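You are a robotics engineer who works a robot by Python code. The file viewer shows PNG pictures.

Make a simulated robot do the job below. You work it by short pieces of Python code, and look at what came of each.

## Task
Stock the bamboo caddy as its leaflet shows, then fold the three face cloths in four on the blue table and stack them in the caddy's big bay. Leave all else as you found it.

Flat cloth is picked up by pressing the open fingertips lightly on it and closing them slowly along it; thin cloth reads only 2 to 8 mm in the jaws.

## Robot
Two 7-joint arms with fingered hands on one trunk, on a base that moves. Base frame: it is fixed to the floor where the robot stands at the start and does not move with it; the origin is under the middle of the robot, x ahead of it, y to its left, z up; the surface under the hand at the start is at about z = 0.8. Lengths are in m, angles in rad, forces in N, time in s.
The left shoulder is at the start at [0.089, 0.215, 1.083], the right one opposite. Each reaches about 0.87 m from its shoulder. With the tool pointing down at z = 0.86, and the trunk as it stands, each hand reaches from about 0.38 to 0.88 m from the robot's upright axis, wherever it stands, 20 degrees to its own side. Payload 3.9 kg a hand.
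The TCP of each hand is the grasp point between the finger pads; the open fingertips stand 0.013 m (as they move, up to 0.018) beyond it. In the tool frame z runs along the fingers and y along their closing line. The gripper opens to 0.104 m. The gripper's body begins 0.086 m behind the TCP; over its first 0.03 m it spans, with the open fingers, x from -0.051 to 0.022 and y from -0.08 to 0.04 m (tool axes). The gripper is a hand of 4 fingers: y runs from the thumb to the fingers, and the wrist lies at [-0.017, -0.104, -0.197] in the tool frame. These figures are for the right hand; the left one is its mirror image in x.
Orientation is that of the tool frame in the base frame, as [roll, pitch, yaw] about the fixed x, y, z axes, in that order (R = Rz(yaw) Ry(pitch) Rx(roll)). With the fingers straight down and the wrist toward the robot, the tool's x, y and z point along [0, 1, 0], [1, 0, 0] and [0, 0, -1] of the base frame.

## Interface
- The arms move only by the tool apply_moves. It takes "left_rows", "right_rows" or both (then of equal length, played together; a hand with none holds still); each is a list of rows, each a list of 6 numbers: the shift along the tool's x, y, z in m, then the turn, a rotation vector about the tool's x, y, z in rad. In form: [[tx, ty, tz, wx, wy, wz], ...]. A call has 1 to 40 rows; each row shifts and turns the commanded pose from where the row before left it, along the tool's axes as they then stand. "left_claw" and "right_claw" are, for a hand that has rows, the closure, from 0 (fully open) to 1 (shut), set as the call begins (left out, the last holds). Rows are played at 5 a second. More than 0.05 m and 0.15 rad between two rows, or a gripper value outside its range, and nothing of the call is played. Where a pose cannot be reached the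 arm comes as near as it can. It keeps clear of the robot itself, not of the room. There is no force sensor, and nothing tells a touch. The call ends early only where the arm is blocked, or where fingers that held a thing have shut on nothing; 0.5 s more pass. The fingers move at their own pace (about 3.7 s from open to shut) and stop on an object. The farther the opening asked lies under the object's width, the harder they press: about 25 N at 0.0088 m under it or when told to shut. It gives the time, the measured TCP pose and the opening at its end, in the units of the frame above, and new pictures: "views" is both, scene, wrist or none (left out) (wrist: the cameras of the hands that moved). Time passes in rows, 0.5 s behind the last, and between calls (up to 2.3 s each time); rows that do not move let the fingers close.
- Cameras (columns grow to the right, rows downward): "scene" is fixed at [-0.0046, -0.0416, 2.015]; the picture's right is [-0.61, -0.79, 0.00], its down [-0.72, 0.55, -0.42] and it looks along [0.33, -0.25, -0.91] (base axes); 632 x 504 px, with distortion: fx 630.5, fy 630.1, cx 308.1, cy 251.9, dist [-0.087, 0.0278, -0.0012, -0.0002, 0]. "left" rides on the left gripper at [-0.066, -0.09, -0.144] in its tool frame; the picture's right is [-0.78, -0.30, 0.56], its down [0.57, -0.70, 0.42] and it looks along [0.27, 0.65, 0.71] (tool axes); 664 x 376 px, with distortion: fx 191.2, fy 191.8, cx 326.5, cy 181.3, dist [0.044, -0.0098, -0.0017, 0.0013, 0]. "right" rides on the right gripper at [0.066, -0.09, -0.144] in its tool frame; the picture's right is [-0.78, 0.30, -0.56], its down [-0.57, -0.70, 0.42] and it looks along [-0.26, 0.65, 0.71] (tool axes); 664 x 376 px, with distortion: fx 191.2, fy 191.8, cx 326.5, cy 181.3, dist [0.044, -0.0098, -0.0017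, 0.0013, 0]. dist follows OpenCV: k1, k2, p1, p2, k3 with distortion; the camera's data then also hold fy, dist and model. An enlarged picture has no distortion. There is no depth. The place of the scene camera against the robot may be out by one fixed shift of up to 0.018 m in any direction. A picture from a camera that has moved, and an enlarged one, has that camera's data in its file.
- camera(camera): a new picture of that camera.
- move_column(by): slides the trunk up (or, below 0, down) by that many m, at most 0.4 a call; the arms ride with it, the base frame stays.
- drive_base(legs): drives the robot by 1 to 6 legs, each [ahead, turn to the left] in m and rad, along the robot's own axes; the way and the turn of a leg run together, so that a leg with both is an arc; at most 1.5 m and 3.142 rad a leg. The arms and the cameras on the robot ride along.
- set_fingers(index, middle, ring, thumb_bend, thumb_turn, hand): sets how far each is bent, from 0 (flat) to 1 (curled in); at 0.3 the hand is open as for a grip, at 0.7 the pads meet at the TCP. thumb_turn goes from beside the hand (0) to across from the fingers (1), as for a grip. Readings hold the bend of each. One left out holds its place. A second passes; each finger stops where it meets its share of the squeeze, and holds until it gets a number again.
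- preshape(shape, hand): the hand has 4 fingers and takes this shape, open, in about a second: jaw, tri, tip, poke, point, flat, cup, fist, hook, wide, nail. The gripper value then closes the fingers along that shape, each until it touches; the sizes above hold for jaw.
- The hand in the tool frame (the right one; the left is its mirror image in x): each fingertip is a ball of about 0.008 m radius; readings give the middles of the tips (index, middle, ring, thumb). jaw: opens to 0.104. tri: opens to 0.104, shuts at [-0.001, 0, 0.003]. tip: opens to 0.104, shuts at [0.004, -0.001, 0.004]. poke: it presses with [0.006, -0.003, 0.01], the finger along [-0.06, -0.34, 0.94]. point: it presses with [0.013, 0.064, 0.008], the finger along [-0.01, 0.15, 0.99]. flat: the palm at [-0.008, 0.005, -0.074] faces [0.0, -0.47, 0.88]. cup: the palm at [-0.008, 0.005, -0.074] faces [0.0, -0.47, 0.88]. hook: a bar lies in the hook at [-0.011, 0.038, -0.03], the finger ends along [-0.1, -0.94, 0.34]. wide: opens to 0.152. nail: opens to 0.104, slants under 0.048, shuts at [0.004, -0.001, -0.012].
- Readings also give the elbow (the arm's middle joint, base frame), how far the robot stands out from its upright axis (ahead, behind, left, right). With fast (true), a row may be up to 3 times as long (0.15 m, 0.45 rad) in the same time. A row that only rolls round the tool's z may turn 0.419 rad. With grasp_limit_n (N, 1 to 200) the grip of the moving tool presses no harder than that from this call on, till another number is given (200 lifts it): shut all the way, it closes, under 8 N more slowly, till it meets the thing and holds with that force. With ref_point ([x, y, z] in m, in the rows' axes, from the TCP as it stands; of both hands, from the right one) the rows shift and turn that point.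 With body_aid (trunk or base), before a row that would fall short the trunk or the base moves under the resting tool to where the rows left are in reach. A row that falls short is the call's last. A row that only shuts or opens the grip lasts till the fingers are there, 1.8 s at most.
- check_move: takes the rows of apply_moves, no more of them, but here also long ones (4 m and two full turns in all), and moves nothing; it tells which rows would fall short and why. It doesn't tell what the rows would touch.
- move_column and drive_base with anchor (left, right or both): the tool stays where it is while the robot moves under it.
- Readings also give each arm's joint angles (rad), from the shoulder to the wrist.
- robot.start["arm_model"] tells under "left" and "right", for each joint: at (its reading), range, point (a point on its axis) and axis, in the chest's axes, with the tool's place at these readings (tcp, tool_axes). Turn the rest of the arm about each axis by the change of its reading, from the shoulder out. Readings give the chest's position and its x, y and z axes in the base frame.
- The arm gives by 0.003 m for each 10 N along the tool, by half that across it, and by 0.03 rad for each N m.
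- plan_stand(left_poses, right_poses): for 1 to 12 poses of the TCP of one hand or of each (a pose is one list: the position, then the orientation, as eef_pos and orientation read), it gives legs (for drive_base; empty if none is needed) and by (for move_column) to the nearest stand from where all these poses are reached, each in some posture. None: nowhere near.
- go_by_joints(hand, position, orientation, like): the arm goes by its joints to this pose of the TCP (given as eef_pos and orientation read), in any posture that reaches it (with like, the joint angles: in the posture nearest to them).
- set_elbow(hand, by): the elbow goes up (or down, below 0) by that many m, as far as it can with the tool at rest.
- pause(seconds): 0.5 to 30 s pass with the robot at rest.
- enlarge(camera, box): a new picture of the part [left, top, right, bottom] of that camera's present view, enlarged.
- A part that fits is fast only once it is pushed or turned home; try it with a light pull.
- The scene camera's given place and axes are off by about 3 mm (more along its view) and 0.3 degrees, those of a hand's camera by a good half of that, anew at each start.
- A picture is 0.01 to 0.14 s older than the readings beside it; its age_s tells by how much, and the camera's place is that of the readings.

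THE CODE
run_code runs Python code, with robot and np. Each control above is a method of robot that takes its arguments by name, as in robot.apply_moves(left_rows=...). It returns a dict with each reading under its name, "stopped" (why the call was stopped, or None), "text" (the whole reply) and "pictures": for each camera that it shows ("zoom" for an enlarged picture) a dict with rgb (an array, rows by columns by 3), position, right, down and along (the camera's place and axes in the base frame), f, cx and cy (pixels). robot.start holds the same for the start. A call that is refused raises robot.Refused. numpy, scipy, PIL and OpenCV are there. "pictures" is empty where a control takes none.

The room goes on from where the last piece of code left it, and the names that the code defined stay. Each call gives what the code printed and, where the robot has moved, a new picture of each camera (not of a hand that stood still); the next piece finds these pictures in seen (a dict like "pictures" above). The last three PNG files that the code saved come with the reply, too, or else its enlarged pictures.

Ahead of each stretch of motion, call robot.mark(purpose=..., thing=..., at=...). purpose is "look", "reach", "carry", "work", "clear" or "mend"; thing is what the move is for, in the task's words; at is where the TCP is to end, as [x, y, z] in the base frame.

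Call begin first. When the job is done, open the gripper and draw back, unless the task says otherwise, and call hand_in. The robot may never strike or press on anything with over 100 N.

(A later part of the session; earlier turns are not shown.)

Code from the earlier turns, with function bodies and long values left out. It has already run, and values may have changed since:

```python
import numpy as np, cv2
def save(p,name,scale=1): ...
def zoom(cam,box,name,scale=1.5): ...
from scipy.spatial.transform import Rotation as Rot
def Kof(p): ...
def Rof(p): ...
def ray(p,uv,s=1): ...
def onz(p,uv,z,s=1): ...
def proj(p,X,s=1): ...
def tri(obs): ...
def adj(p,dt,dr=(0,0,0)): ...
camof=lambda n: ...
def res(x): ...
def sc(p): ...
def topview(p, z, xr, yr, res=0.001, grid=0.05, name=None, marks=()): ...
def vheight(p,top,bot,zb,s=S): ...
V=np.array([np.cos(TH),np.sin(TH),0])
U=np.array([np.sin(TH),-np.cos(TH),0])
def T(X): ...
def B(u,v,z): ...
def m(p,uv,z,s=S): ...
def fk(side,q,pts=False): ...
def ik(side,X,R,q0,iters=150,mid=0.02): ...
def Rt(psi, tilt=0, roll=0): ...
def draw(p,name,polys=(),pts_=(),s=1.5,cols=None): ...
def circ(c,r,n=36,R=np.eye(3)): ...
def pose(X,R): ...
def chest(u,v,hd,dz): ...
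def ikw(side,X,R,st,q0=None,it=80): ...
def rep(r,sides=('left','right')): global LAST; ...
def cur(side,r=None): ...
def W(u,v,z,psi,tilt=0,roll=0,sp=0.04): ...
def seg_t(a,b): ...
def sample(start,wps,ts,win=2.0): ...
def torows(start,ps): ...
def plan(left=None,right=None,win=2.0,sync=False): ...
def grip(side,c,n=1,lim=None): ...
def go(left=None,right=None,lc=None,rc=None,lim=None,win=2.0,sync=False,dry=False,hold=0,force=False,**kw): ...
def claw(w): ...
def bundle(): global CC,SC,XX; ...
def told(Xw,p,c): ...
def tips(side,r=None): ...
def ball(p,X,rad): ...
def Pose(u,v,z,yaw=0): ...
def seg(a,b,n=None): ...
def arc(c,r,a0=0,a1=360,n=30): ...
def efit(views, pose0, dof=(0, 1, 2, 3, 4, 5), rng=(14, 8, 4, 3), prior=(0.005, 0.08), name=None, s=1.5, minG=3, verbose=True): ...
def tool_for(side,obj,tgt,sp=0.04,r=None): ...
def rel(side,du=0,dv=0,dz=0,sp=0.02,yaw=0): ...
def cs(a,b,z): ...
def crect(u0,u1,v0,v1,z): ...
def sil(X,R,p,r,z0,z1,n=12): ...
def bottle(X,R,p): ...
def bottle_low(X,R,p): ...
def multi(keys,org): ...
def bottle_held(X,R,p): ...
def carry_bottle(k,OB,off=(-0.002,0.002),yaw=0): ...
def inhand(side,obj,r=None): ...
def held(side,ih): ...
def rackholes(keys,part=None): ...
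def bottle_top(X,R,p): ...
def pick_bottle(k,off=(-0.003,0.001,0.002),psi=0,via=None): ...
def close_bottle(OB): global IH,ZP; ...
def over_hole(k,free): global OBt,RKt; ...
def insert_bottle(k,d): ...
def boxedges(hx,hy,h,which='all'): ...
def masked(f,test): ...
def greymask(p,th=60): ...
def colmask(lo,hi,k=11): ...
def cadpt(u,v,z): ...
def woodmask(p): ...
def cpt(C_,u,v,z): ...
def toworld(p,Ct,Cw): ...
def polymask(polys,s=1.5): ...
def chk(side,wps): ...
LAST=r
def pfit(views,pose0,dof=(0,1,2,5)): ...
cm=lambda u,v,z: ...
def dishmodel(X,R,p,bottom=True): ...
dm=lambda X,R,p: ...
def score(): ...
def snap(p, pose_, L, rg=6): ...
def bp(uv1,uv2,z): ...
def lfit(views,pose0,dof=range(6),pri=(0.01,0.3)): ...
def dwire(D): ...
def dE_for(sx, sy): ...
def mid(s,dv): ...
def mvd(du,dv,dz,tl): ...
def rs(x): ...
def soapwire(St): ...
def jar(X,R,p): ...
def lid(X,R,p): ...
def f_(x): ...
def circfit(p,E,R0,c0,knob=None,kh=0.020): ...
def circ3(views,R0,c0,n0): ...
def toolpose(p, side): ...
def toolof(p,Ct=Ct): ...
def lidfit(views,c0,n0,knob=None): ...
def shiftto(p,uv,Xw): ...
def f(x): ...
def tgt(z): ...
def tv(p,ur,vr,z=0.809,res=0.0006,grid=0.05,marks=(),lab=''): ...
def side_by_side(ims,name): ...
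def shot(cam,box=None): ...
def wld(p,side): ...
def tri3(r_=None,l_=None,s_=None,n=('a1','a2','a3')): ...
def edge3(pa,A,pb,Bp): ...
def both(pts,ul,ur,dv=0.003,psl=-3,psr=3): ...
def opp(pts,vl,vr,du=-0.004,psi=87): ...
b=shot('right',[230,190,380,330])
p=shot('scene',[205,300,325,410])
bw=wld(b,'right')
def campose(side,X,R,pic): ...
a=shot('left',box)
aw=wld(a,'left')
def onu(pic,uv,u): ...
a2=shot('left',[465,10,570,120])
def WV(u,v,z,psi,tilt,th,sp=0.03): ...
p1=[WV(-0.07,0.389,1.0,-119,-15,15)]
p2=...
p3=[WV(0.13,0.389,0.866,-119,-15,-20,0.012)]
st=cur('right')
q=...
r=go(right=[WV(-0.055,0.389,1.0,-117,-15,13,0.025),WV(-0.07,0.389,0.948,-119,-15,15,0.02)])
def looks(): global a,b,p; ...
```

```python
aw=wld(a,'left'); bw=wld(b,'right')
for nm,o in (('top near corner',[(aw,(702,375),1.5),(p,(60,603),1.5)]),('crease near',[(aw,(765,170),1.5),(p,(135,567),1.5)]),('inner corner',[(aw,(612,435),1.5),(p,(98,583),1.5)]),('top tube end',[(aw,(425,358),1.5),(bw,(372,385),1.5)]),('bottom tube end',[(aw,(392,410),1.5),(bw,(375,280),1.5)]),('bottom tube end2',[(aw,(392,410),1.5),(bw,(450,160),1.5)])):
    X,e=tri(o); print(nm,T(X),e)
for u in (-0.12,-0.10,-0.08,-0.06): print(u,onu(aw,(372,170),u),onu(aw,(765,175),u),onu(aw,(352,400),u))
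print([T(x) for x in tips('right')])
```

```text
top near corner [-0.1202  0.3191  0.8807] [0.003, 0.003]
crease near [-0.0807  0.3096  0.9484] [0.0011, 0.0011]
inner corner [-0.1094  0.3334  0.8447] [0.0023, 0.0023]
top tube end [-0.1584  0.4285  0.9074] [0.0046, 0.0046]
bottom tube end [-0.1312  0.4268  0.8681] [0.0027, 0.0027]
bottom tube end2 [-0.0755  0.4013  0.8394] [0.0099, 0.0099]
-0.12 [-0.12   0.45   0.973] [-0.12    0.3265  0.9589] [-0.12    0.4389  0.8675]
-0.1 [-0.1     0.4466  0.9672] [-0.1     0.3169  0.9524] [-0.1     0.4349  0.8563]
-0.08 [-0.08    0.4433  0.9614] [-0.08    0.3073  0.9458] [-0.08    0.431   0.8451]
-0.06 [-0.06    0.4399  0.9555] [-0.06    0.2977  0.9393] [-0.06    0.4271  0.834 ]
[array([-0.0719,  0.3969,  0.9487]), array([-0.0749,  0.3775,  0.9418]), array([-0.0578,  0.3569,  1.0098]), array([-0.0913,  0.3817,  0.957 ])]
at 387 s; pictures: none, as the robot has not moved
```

```python
robot.mark(purpose="carry",thing="yellow face cloth",at=list(B(0.128,0.385,0.868)))
p2=[WV(-0.045,0.386,0.925,-119,-15,12,0.02),WV(0.0,0.385,0.915,-119,-15,6,0.02),WV(0.06,0.385,0.902,-119,-15,-3,0.018),WV(0.11,0.385,0.892,-119,-15,-12,0.014)]
r=go(right=p2); print(r['right_fingertips'])
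looks()
```

```text
13 rows t 390.2 stopped None base [0.0273, 0.3524, -0.419] chest z 1.2073
right uvz [0.1093 0.3858 0.8918] psi -118.0 zaxis [-0.0256  0.1259 -0.9917] w 0.0 q [ 1.01  1.44 -1.38  1.9   1.2  -1.65  2.84] elbow [0.15 0.09 1.22]
[[0.006, -0.0045, 0.001], [-0.0106, 0.0055, 0.0069], [-0.0297, -0.0048, -0.0639], [-0.0163, -0.0162, 0.0007]]
at 390 s; pictures: scene, right, a.png, b.png, s.png
```

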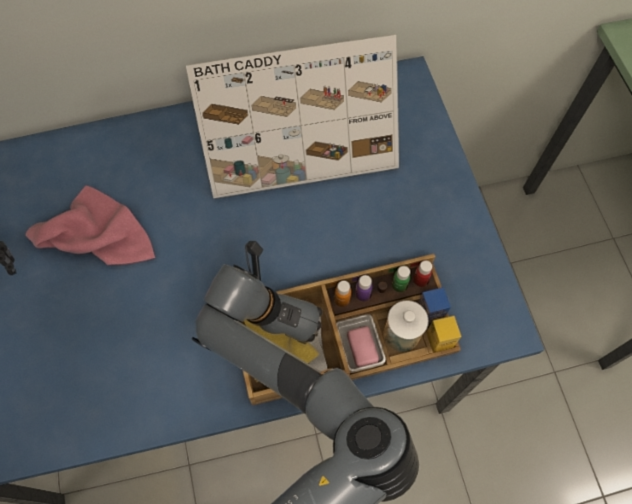

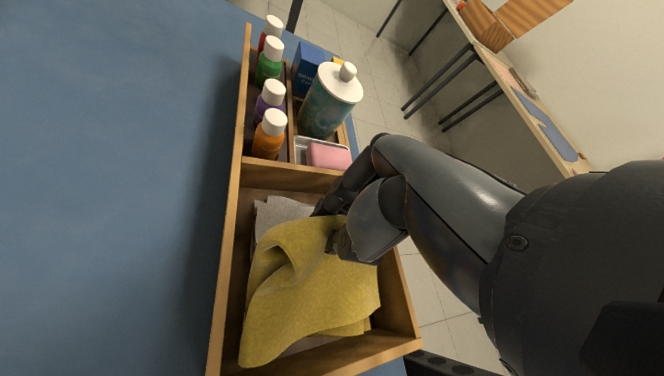

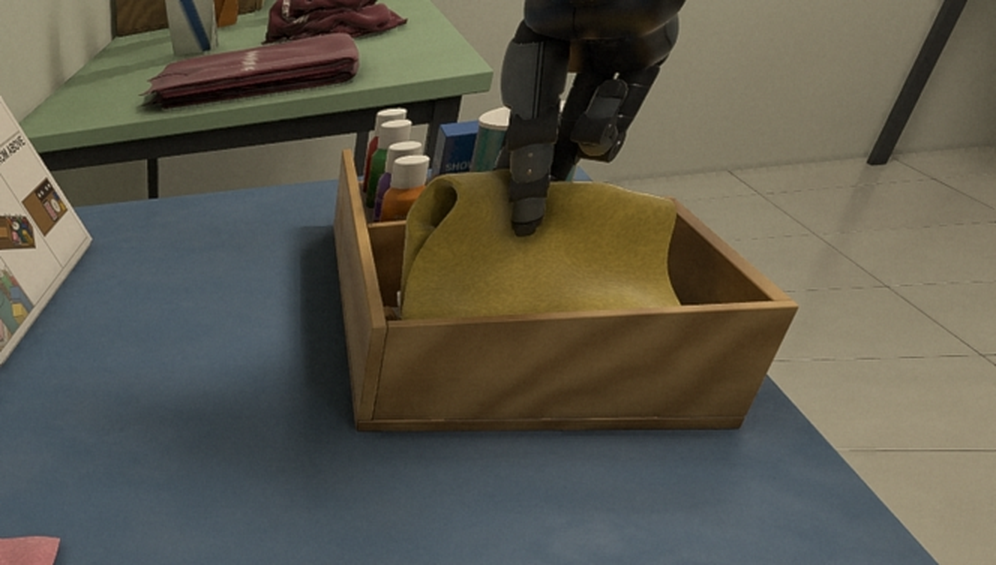

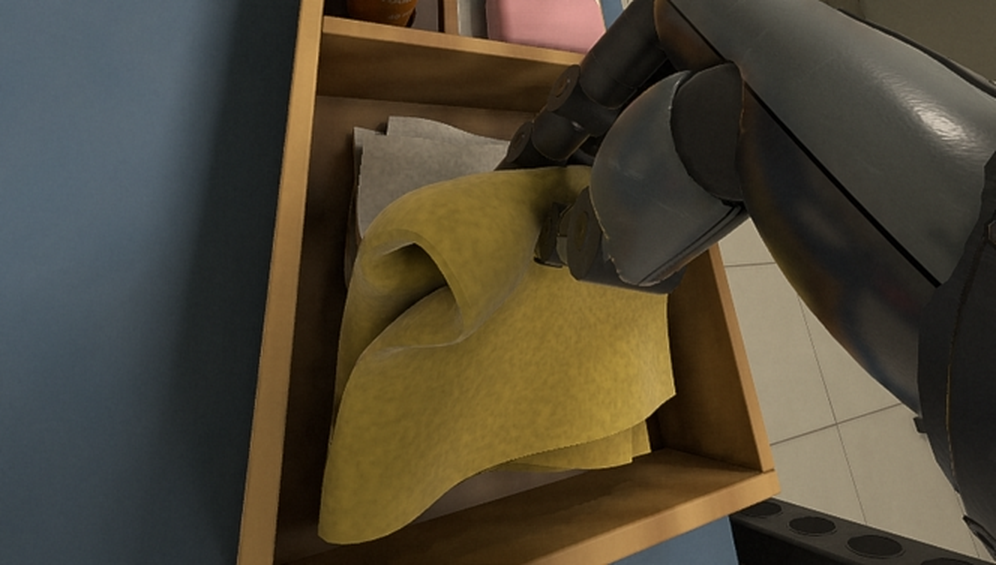

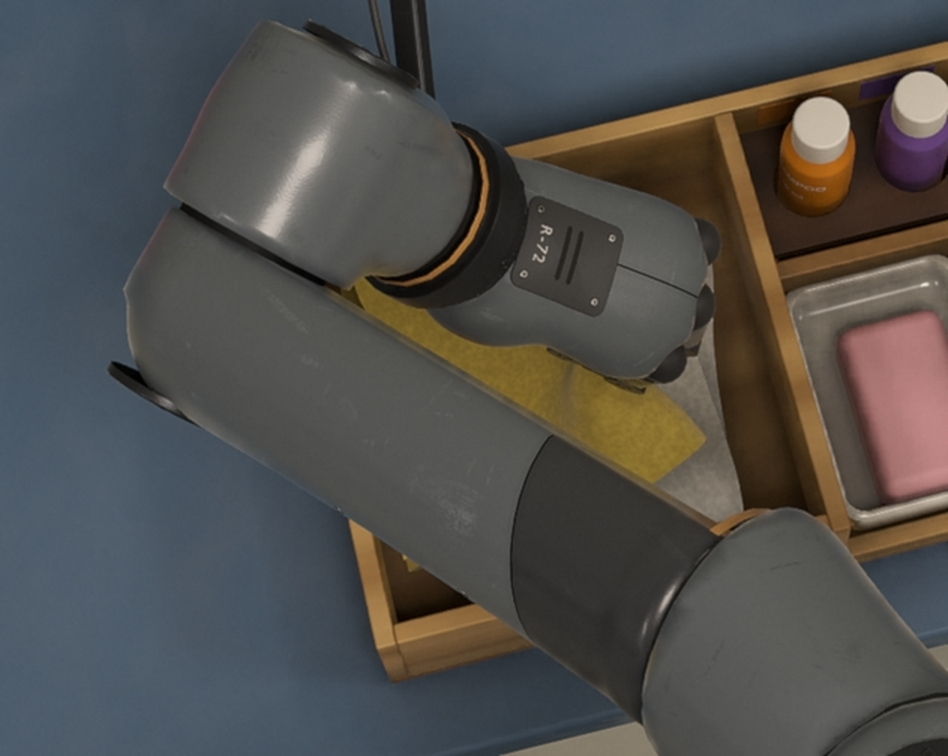

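```python
aw=wld(a,'left'); bw=wld(b,'right')
X,e=tri([(aw,(676,200),1.5),(p,(705,440),1.5)]); print(T(X),e)
X,e=tri([(aw,(676,200),1.5),(p,(660,480),1.5)]); print(T(X),e)
for z in (0.84,0.85,0.86,0.875,0.89): print(z,m(p,(705,440),z,1.5),m(bw,(676,396),z,1.5),m(bw,(650,452),z,1.5),m(bw,(330,540),z,1.5),m(bw,(480,470),z,1.5))
print(m(bw,(776,470),0.871,1.5),m(bw,(762,470),0.871,1.5),m(bw,(322,35),0.871,1.5))
q=shot('scene',[270,320,340,376]); save(q,'q.png',1.2)
```

```text
[0.1287 0.307  0.8981] [0.0147, 0.0147]
[0.1118 0.3039 0.8998] [0.0058, 0.0058]
0.84 [0.1391 0.3364 0.84  ] [0.0305 0.2986 0.84  ] [0.0129 0.3182 0.84  ] [0.0131 0.4454 0.84  ] [0.0213 0.3951 0.84  ]
0.85 [0.1384 0.3337 0.85  ] [0.0324 0.3069 0.85  ] [0.0156 0.3255 0.85  ] [0.0159 0.4467 0.85  ] [0.0236 0.3988 0.85  ]
0.86 [0.1376 0.3311 0.86  ] [0.0343 0.3151 0.86  ] [0.0183 0.3328 0.86  ] [0.0186 0.448  0.86  ] [0.0259 0.4025 0.86  ]
0.875 [0.1365 0.3271 0.875 ] [0.0371 0.3275 0.875 ] [0.0224 0.3438 0.875 ] [0.0226 0.45   0.875 ] [0.0294 0.408  0.875 ]
0.89 [0.1353 0.3232 0.89  ] [0.04   0.3399 0.89  ] [0.0265 0.3548 0.89  ] [0.0267 0.4519 0.89  ] [0.0329 0.4136 0.89  ]
[0.0044 0.2799 0.871 ] [0.0059 0.2876 0.871 ] [0.1755 0.4648 0.871 ]
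at 390 s; pictures: q.png
```

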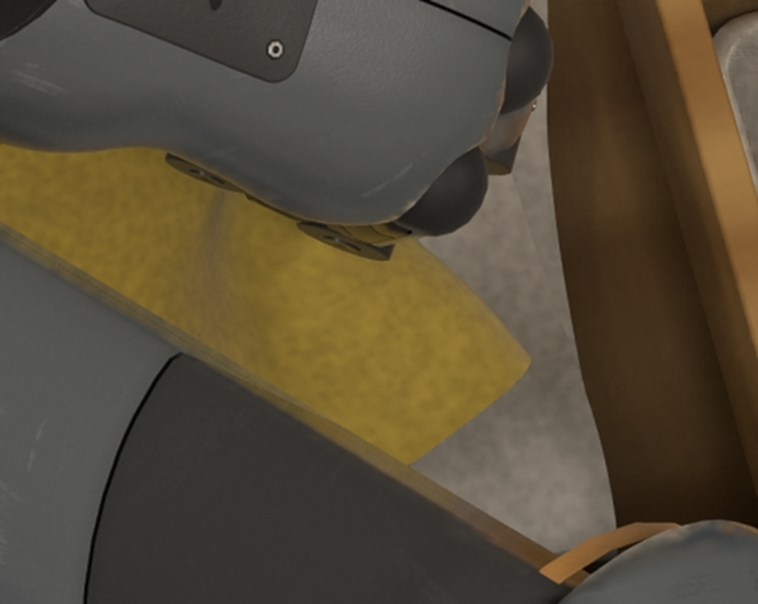

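```python
r=go(right=[WV(0.119,0.385,0.88,-119,-15,-15,0.008),WV(0.125,0.385,0.862,-119,-15,-20,0.008)])
robot.mark(purpose="clear",thing="yellow face cloth",at=list(B(0.10,0.40,0.96)))
r=robot.apply_moves(right_rows=[[0.]*6]*4,right_claw=claw(0.042)); rep(r,('right',)); print(r['right_fingertips'])
r=go(right=[WV(0.124,0.385,0.885,-119,-15,-22,0.007),WV(0.118,0.388,0.92,-117,-12,-18,0.02),W(0.08,0.42,0.965,-105,0,0,0.03)])
looks()
```

```text
7 rows t 392.1 stopped None base [0.0273, 0.3524, -0.419] chest z 1.2073
right uvz [0.1251 0.3843 0.8627] psi -117.8 zaxis [ 0.1198  0.1239 -0.985 ] w 0.0 q [ 0.98  1.36 -1.44  1.84  1.06 -1.68  2.91] elbow [0.14 0.11 1.2 ]
t 394.0 stopped None base [0.0273, 0.3524, -0.419] chest z 1.2073
right uvz [0.1249 0.3845 0.8623] psi -117.9 zaxis [ 0.1227  0.1244 -0.9846] w 0.028 q [ 0.98  1.36 -1.45  1.84  1.05 -1.69  2.92] elbow [0.14 0.11 1.2 ]
[[0.0093, 0.0207, 0.0031], [-0.0107, 0.0213, 0.0034], [-0.0299, -0.0067, -0.0601], [0.0, -0.015, 0.0011]]
10 rows t 397.1 stopped None base [0.0273, 0.3524, -0.419] chest z 1.2073
right uvz [0.0808 0.4197 0.9649] psi -105.1 zaxis [-0.0059 -0.0005 -1.    ] w 0.0372 q [ 1.14  1.37 -1.31  1.84  1.22 -1.85  2.56] elbow [0.13 0.12 1.23]
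at 397 s; pictures: scene, right, a.png, b.png, s.png
```

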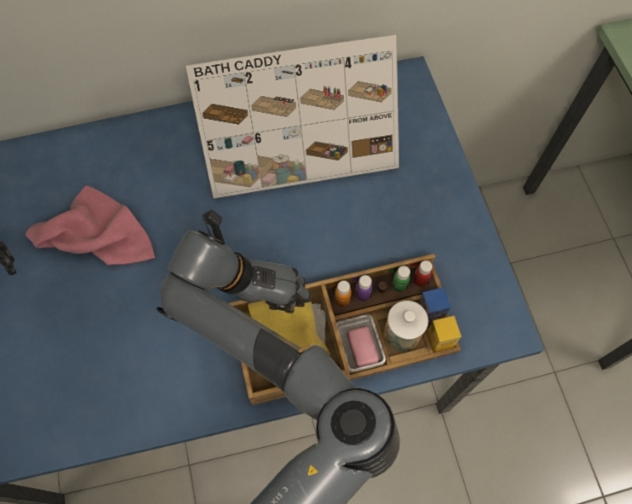

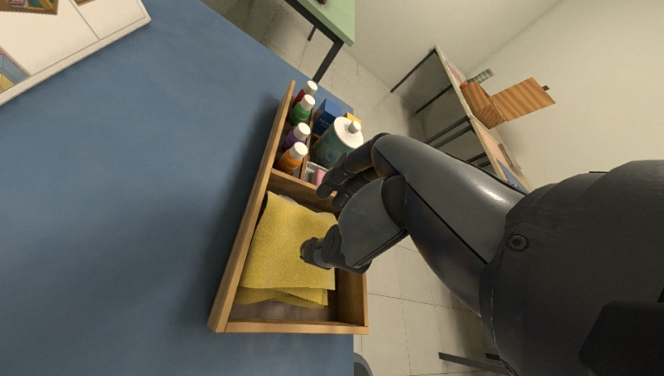

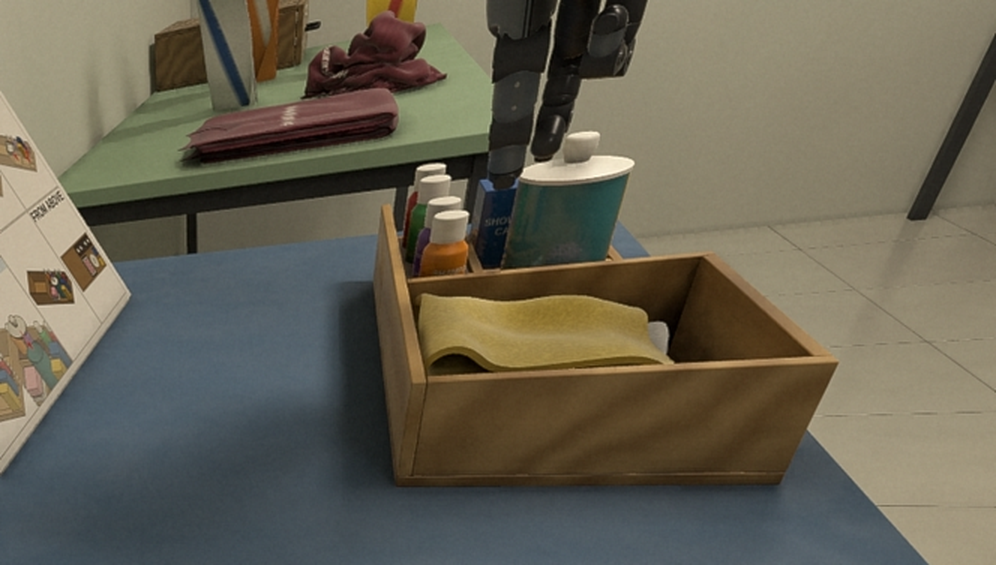

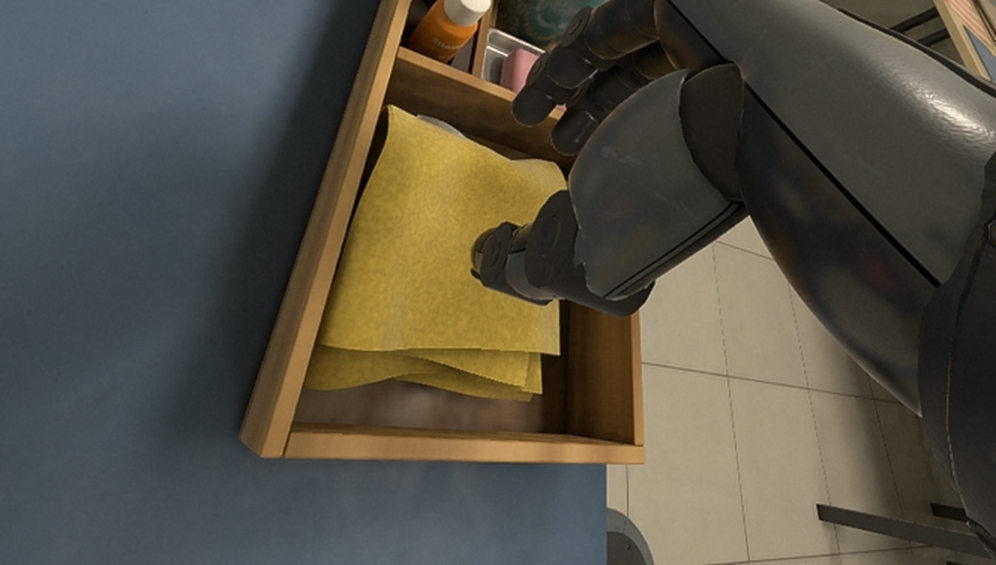

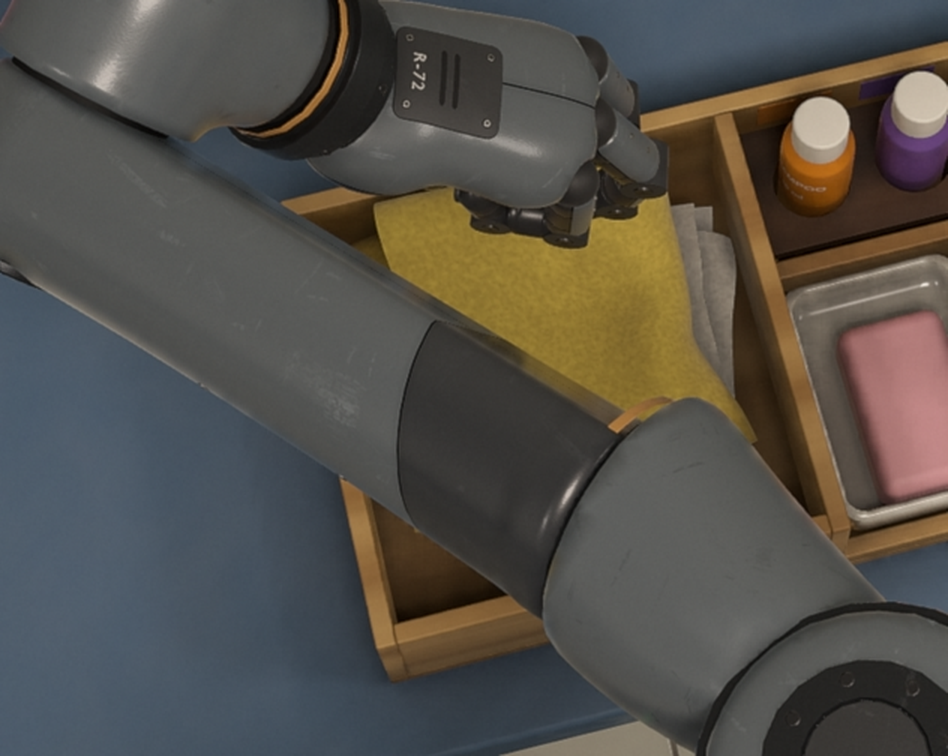

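```python
b=shot('right',[195,150,385,345])
ims=[tv(wld(b,'right'),(-0.03,0.21),(0.26,0.50),z=0.857,res=0.0004,grid=0.02,lab='right')[0],tv(p,(-0.03,0.21),(0.26,0.50),z=0.857,res=0.0004,grid=0.02,lab='scene')[0]]
side_by_side(ims,'c.png'); save(b,'b.png',1.5)
print({k:v for k,v in LAST.items() if 'stand' in k or 'ahead' in k or 'out' in k})
def pose6(w): return list(w[0])+list(Rot.from_matrix(w[1]).as_euler('xyz'))
print(robot.plan_stand(left_poses=[pose6(W(-0.275,0.80,0.8135,-44,1))],right_poses=[pose6(W(-0.18,0.64,0.8135,-84,1))])['text'])
```

```text
{"right joints allow a turn about the tool's z of": [0.524, -1.92], 'stands out': [0.78, 0.24, 0.35, 0.54]}
legs: [[0.0, -0.464], [0.3354, 0.0], [0.0, 0.464]]
by: 0.0
at 397 s; pictures: scene, c.png, b.png
```

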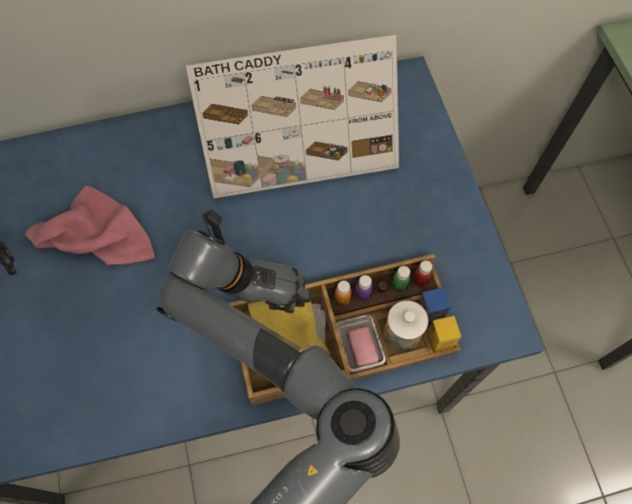

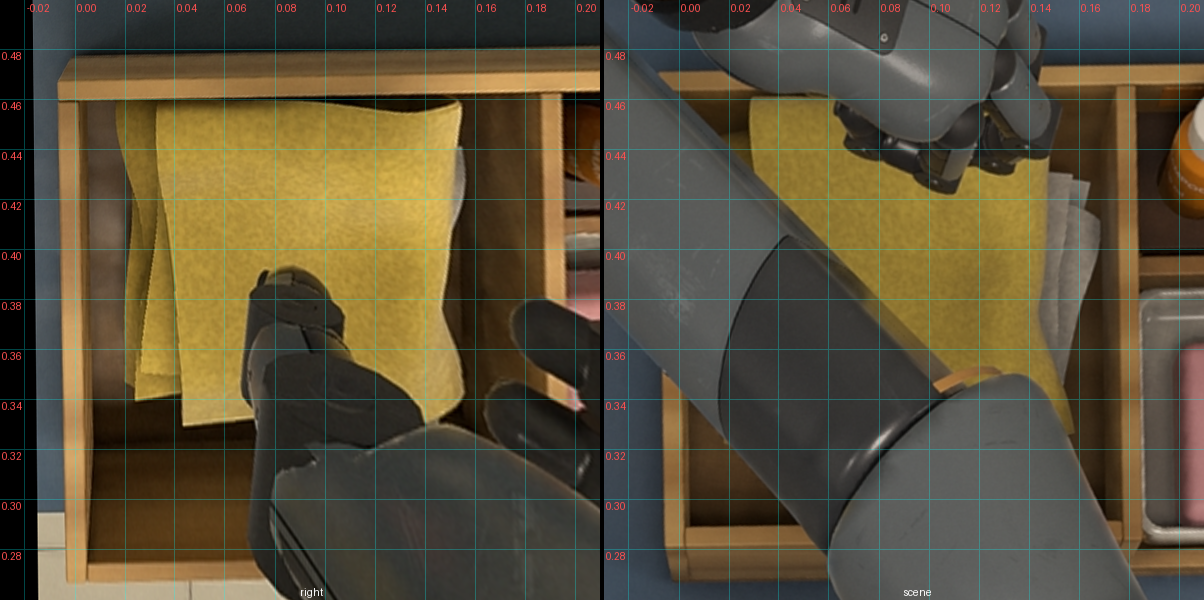

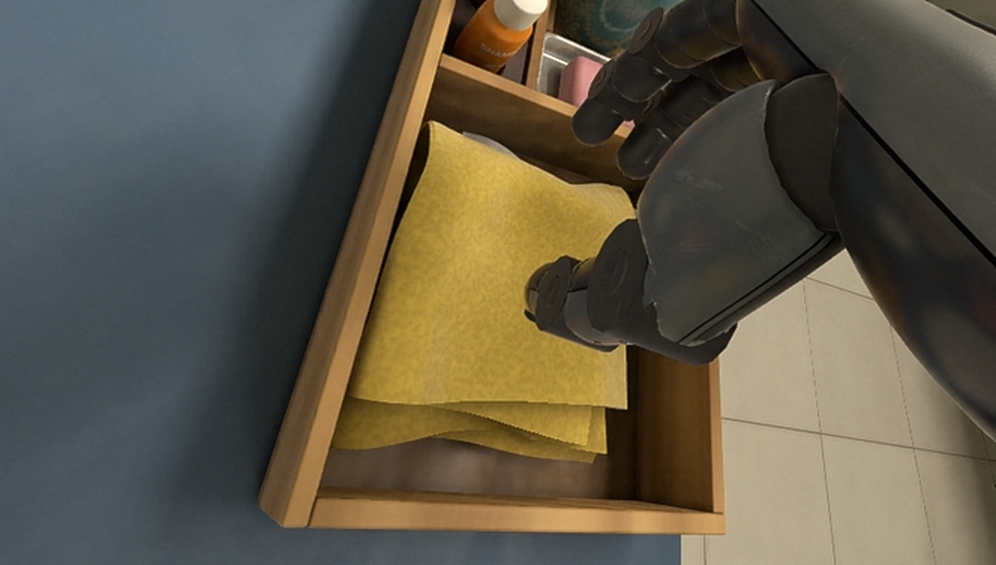

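```python
print(T(np.array(LAST['chest position'])), LAST['robot x, y, heading'])
print(robot.start['text'][:1500])
b=shot('right',[330,290,560,376]); save(b,'b.png',1.5)
qL=LAST['left_joint angles']; qR=LAST['right_joint angles']
for st in ((-0.333,0.10,0,0),(-0.333,0.13,0,0),(-0.333,0.13,0,-0.06),(-0.28,0.10,0,0),(-0.28,0.13,0,0)):
    print(st)
    for nm,sd,w,q0 in (('L15','left',W(-0.258,0.784,0.8135,15,1),qL),('L-44','left',W(-0.278,0.787,0.8135,-44,1),qL),('R-84','right',W(-0.185,0.65,0.8135,-84,1),qR),('R-120','right',W(-0.185,0.65,0.8135,-120,1),qR),('R6','right',W(-0.17,0.66,0.8135,6,1),qR)):
        q,e,Ps=ikw(sd,w[0],w[1],st,q0); print('  ',nm,np.round(q,2),np.round(e,4))
```

```text
[-0.3337 -0.1203  1.2073] [0.0273, 0.3524, -0.419]
time: 0.0
left_eef_pos: [0.5935, -0.1106, 1.0388]
left_orientation: [-3.138, -0.004, 1.569]
left_gripper_width: 0.1036
left_shape: jaw
left_bend: [0.3, 0.3, 0.3, 0.3, 0.98]
left_fingertips: [[-0.0118, 0.0588, 0.0026], [0.0113, 0.0599, 0.004], [0.0345, 0.0606, 0.0008], [0.0004, -0.0596, 0.0008]]
left_joint angles: [1.899, 0.522, -1.257, 1.185, -1.817, 1.471, -2.068]
left_elbow: [0.36, 0.219, 1.1911]
right_eef_pos: [0.3638, -0.4829, 0.9494]
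right_orientation: [-3.14, -0.007, 1.574]
right_gripper_width: 0.1036
right_shape: jaw
right_bend: [0.3, 0.3, 0.3, 0.3, 0.98]
right_fingertips: [[0.0124, 0.0589, 0.0032], [-0.0113, 0.06, 0.004], [-0.0352, 0.0591, -0.0002], [0.0008, -0.0602, 0.0005]]
right_joint angles: [-0.567, 1.026, 1.012, 2.353, 1.408, -1.517, 0.188]
right_elbow: [-0.0352, -0.476, 0.9542]
trunk travel left (down, up): [-0.51, 0.43]
robot x, y, heading: [0.0019, -0.0017, 0.002]
stands out: [0.67, 0.24, 0.3, 0.54]
chest position: [0.0001, -0.0001, 1.0572]
chest axes: [[1.0, 0.0, -0.0001], [0.0, 1.0, 0.0002], [0.0001, -0.0002, 1.0]]
(-0.333, 0.1, 0, 0)
   L15 [ 1.27  0.22 -1.17  1.18  0.58 -1.46  1.46] 0.0
   L-44 [ 1.16  0.45 -1.    1.32  1.04 -1.02  0.26] 0.0
   R-84 [ 1.77  0.81 -1.85  1.87  1.54 -1.68  2.81] 0.0
   R-120 [ 2.09  0.45 -2.29  1.5   2.32 -1.49  2.98] 0.0032
   R6 [ 1.07  1.33 -1.31  2.23  0.73 -1.04  1.3 ] 0.0
(-0.333, 0.13, 0, 0)
   L15 [ 1.23  0.28 -1.18  1.35  0.57 -1.54  1.52] 0.0
   L-44 [ 1.11  0.51 -1.01  1.48  0.98 -1.05  0.36] 0.0
   R-84 [ 1.81  0.85 -1.87  1.99  1.56 -1.67  2.89] 0.0
   R-120 [ 2.21  0.41 -2.39  1.62  2.44 -1.38  2.98] 0.0024
   R6 [ 1.03  1.39 -1.3   2.33  0.69 -1.06  1.35] 0.0
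(-0.333, 0.13, 0, -0.06)
   L15 [ 1.4   0.36 -1.22  1.41  0.75 -1.57  1.55] 0.0
   L-44 [ 1.22  0.56 -0.99  1.52  1.08 -1.12  0.38] 0.0
   R-84 [ 2.02  0.88 -1.94  2.01  1.72 -1.66  2.82] 0.0
   R-120 [ 2.28  0.52 -2.32  1.65  2.41 -1.51  2.98] 0.0017
   R6 [ 1.14  1.46 -1.22  2.38  0.89 -1.12  1.29] 0.0
(-0.28, 0.1, 0, 0)
   L15 [ 1.19  0.38 -1.13  1.35  0.56 -1.48  1.43] 0.0
   L-44 [ 1.09  0.57 -0.95  1.42  1.07 -1.03  0.2 ] 0.0
   R-84 [ 1.86  0.63 -1.9   1.77  1.67 -1.64  2.85] 0.0
   R-120 [ 2.11  0.29 -2.29  1.36  2.43 -1.52  2.98] 0.003
   R6 [ 1.13  1.18 -1.34  2.19  0.7  -1.15  1.38] 0.0
(-0.28, 0.13, 0, 0)
   L15 [ 1.16  0.43 -1.14  1.5   0.56 -1.54  1.49] 0.0
   L-44 [ 1.04  0.64 -0.95  1.58  1.02 -1.05  0.29] 0.0
   R-84 [ 1.91  0.66 -1.93  1.89  1.7  -1.61  2.92] 0.0
   R-120 [ 2.22  0.26 -2.37  1.5   2.55 -1.42  2.98] 0.0022
   R6 [ 1.09  1.23 -1.33  2.3   0.66 -1.18  1.43] 0.0
at 397 s; pictures: b.png
```

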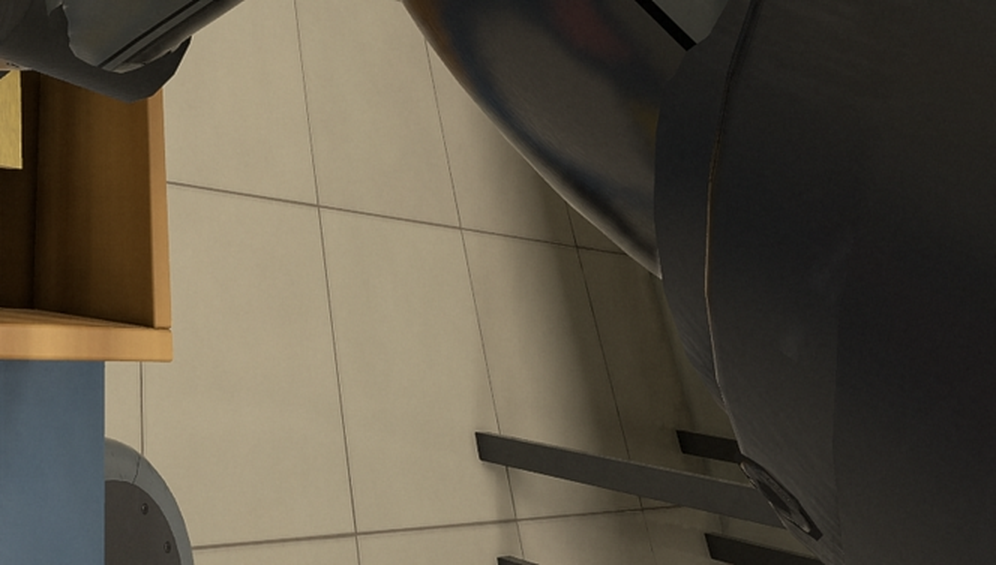

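```python
k=dict(left=[W(-0.275,0.565,0.93,5,1)],right=[W(-0.03,0.40,0.96,-5,0),W(-0.055,0.385,0.95,92,1)])
go(**k,dry=True)
robot.mark(purpose="reach",thing="pink face cloth",at=list(B(-0.268,0.786,0.8135)))
r=go(**k,lc=claw(0.05),rc=claw(0.05))
r=robot.drive_base(legs=[[0.20,0.0]]); rep(r)
pp=shot('scene',[10,165,180,301]); 
a=shot('left',[230,130,470,330]); save(a,'a.png',1.5)
b=shot('right',[230,150,520,376]); save(b,'b.png',1.5)
p=shot('scene',[215,260,385,410]); save(p,'s.png',1.5)
```

```text
28 rows; CHECK: every row is in reach
left fingertips at the last pose, as now bent (base frame): [[0.65, 0.004, 0.927], [0.657, 0.023, 0.927], [0.629, 0.053, 0.984], [0.599, 0.032, 0.927]]
right fingertips at the last pose, as now bent (base frame): [[0.376, -0.076, 0.946], [0.394, -0.084, 0.946], [0.399, -0.124, 1.004], [0.363, -0.134, 0.946]]
28 rows t 403.0 stopped None base [0.0273, 0.3524, -0.419] chest z 1.2061
left uvz [-0.2745  0.5638  0.9304] psi 4.7 zaxis [ 0.0054  0.0201 -0.9998] w 0.048 q [ 1.1   0.26 -1.06  1.25  0.45 -1.35  1.24] elbow [-0.55  0.23  1.09]
right uvz [-0.0547  0.3845  0.9496] psi 92.1 zaxis [-0.0127  0.0035 -0.9999] w 0.0472 q [ 1.15  1.53 -1.28  1.82  2.32 -1.09 -1.31] elbow [0.15 0.08 1.25]
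t 404.5 stopped None base [0.2067, 0.2666, -0.419] chest z 1.2063
left uvz [-0.275   0.7688  0.9273] psi 4.7 zaxis [ 0.0059  0.0131 -0.9999] w 0.048 q [ 1.1   0.25 -1.06  1.25  0.45 -1.35  1.24] elbow [-0.55  0.43  1.09]
right uvz [-0.0551  0.5898  0.9471] psi 92.0 zaxis [-0.0125 -0.0034 -0.9999] w 0.0472 q [ 1.15  1.53 -1.28  1.82  2.32 -1.09 -1.31] elbow [0.15 0.29 1.26]
at 404 s; pictures: scene, right, left, a.png, b.png, s.png
```

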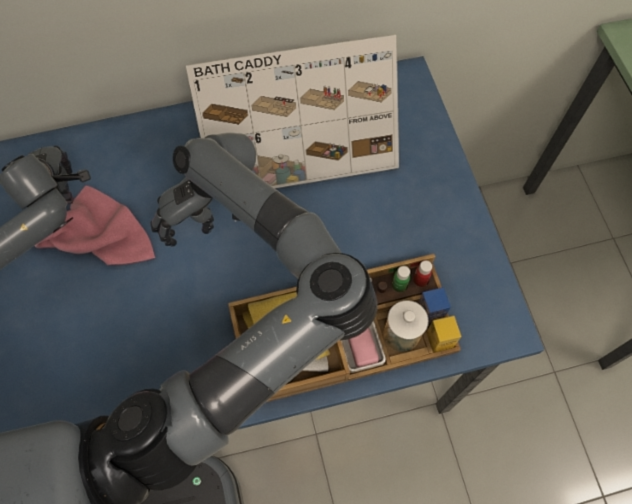

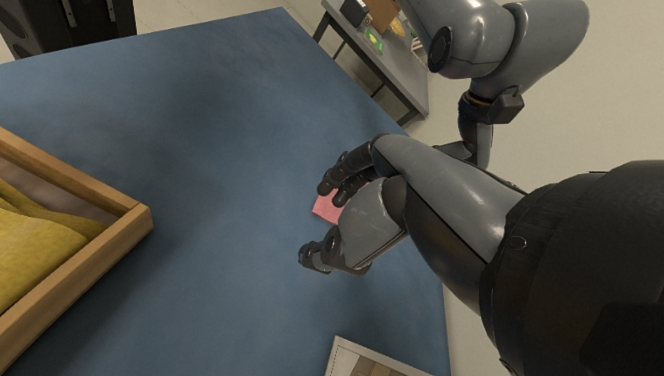

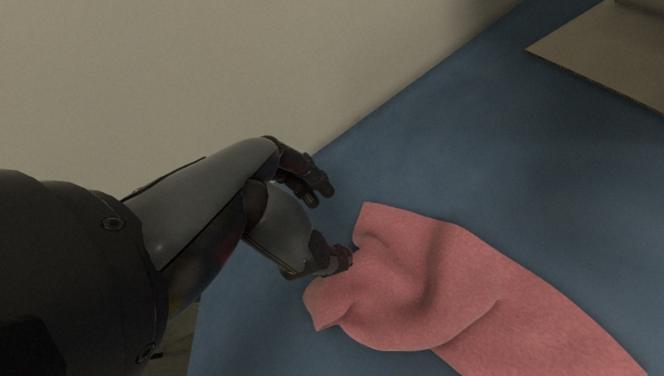

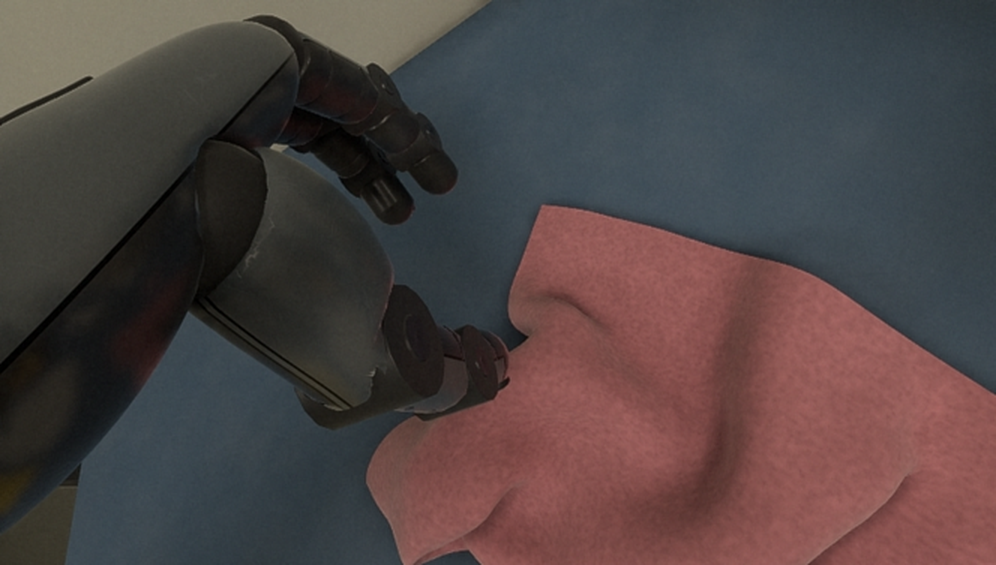

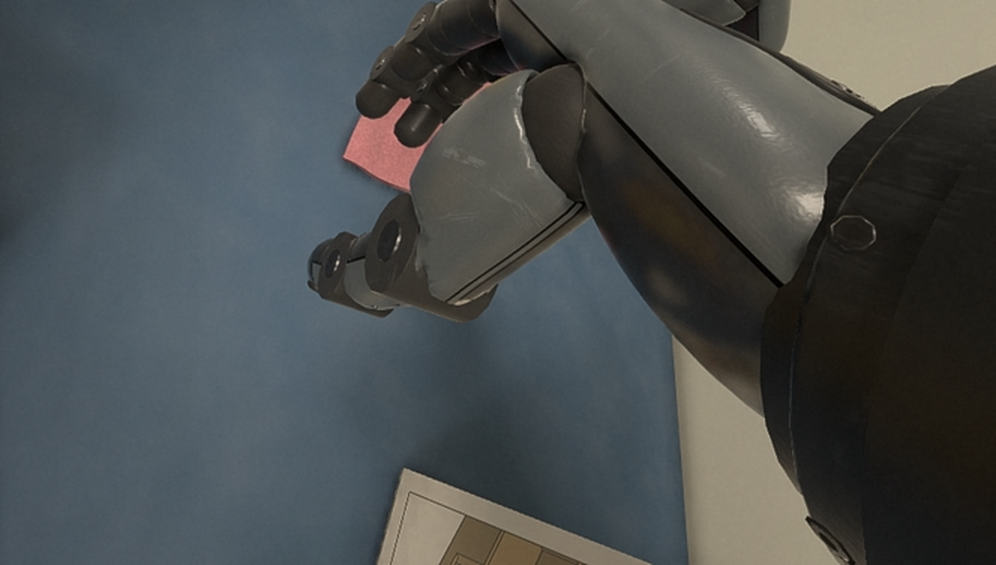

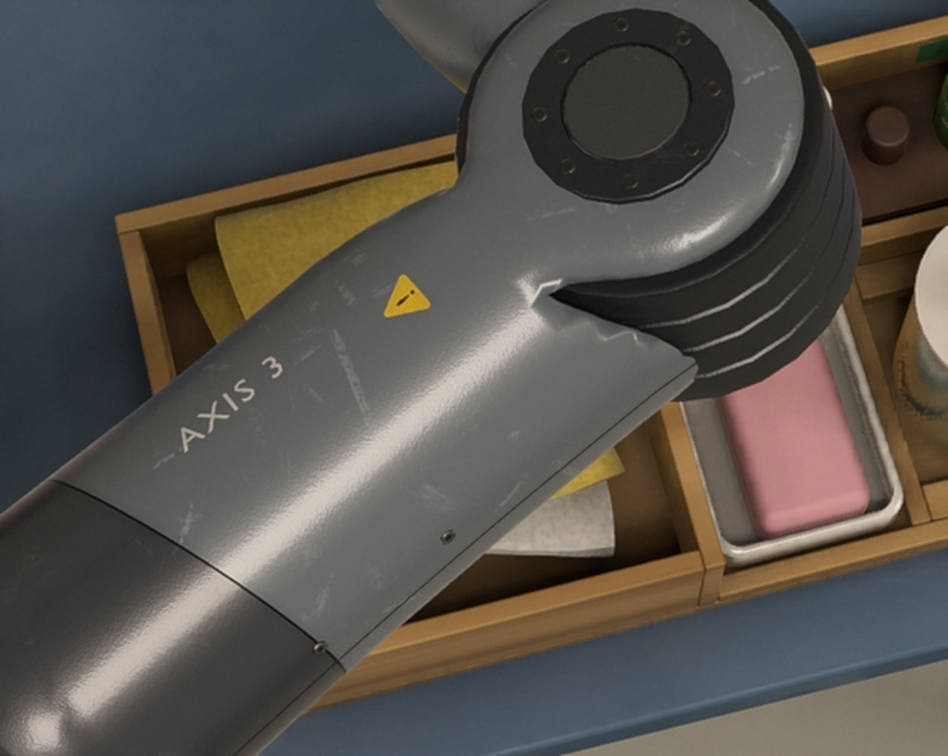

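```python
a=shot('left',[335,190,475,330]); aw=wld(a,'left'); save(a,'a.png',1.5)
pq=shot('scene',[55,180,145,252])
ims=[tv(aw,(-0.34,-0.16),(0.68,0.86),z=0.809,res=0.0003,grid=0.02,lab='left')[0],tv(pq,(-0.34,-0.16),(0.68,0.86),z=0.809,res=0.0003,grid=0.02,lab='scene')[0]]
side_by_side(ims,'c.png')
print(T(aw['position']))
```

```text
[-0.204   0.681   1.0734]
at 404 s; pictures: a.png, c.png
```

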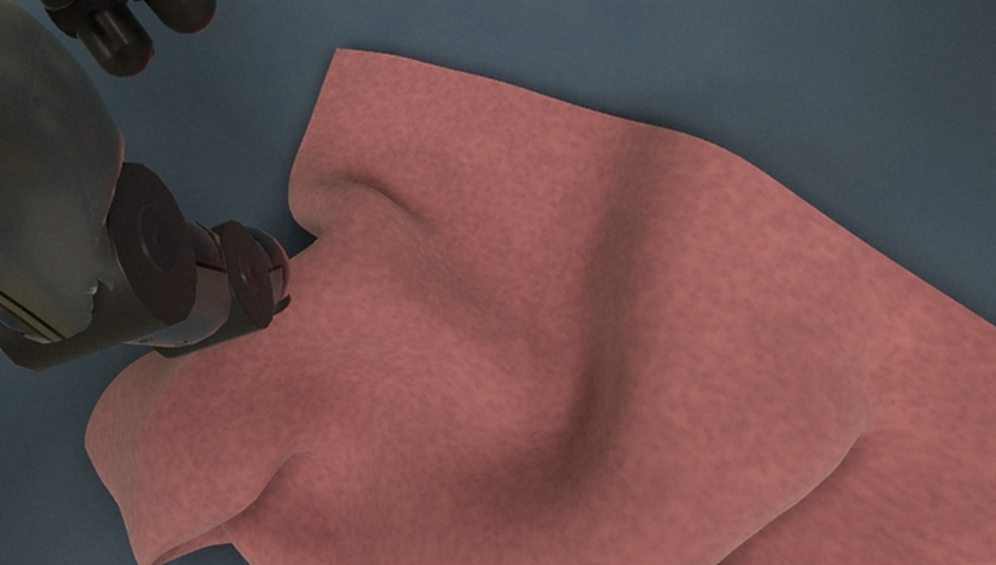

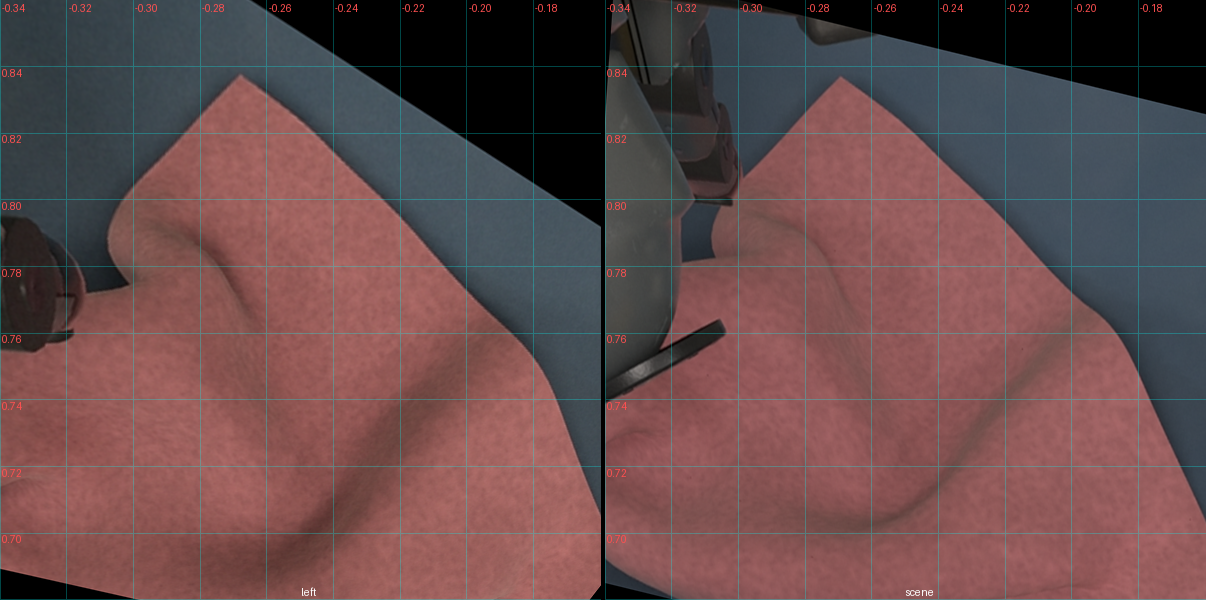

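```python
def hp(im):
    g=im.astype(np.float32).mean(2); return cv2.GaussianBlur(g,(0,0),1.3)-cv2.GaussianBlur(g,(0,0),6)
def sweep(p1,p2,ur,vr,zs,res=0.0005,w=10,du=0,dv=0):
    S_=[]
    for z in zs:
        A=hp(tv(p1,ur,vr,z=z,res=res,grid=0)[1]); Bq=hp(tv(p2,(ur[0]+du,ur[1]+du),(vr[0]+dv,vr[1]+dv),z=z,res=res,grid=0)[1])
        h=min(A.shape[0],Bq.shape[0]); w_=min(A.shape[1],Bq.shape[1]); A=A[:h,:w_]; Bq=Bq[:h,:w_]
        f=lambda x: cv2.GaussianBlur(x,(0,0),w)
        S_.append(f(A*Bq)/np.sqrt(f(A*A)*f(Bq*Bq)+1e-6))
    S_=np.array(S_); return np.array(zs)[S_.argmax(0)],S_.max(0)
# align on the flat corner
A=hp(tv(aw,(-0.275,-0.235),(0.785,0.81),z=0.809,res=0.0003,grid=0)[1]); Bq=hp(tv(pq,(-0.284,-0.226),(0.776,0.819),z=0.809,res=0.0003,grid=0)[1])
R_=cv2.matchTemplate(Bq,A,cv2.TM_CCOEFF_NORMED); i,j=np.unravel_index(R_.argmax(),R_.shape); du=(j-30)*0.0003; dv=-(i-30)*0.0003; print(R_.max(),du,dv)
Hh,Sc=sweep(aw,pq,(-0.32,-0.17),(0.69,0.84),np.arange(0.80,0.875,0.002),du=du,dv=dv)
print('      '+' '.join('%5.2f'%(-0.32+0.01*j) for j in range(1,15)))
for i in range(1,15): print('%.2f  '%(0.84-0.01*i)+' '.join(('%5.0f'%((Hh[i*20,j*20]-0.805)*1000) if Sc[i*20,j*20]>0.5 else '    .') for j in range(1,15)))
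```

```text
0.78793025 -0.0012 0.0
      -0.31 -0.30 -0.29 -0.28 -0.27 -0.26 -0.25 -0.24 -0.23 -0.22 -0.21 -0.20 -0.19 -0.18
0.83      .    -5    -1     1     1    -3    -5    -5    47    59     .     .     .     .
0.82      .    -5     1     1     3     1    -1    -3    -5    69     .     .     .     .
0.81      .     1     1     3     3     3     3     1    -1    -1    -5     .     .     .
0.80     -5     .     7     7     5     5     5     5     3     3     1    -5     .     .
0.79      9     7     .    15     .     5     5     5     5     5     5     3    -3     .
0.78     67    19     .    19    19     5     5     5     5     7     7    11    11     3
0.77      .     .     .     .    23     7     5     5     5     7     9    15    19    17
0.76      .     .     .     .    27     9     5     5     5     7    39    19    21    25
0.75      .     .     .     .     .     .     7     5     5     7     9    19    25    17
0.74      .     .     .     .    37    -5     9     5     7     7     .    25    27    19
0.73      .     .     .     .    31    31     9     7     7     .     .    27    27    19
0.72      .     .    27     .     .     .    11    11    11    23    29    29    27    21
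0.71      .    27     .     .     .    21    15    13     .     .     .     .    25     .
0.70      .     .     .     .    23    19    17    17     .    33     .     .     .     .
at 404 s; pictures: none, as the robot has not moved
```

```python
robot.mark(purpose="reach",thing="pink face cloth (far corner)",at=list(B(-0.257,0.784,0.8135)))
r=go(left=[W(-0.258,0.783,0.865,12,1,sp=0.03),W(-0.257,0.784,0.83,12,1,sp=0.015),W(-0.257,0.784,0.8135,12,1,sp=0.007)])
a=shot('left',[260,130,440,310]); save(a,'a.png',1.3)
```

```text
9 rows t 406.6 stopped None base [0.2067, 0.2666, -0.419] chest z 1.2063
left uvz [-0.2572  0.781   0.8172] psi 12.1 zaxis [-0.0019  0.0186 -0.9998] w 0.048 q [ 1.1  -0.02 -1.18  0.71  0.38 -1.1   1.39] elbow [-0.47  0.41  1.08]
at 407 s; pictures: scene, right, left, a.png
```

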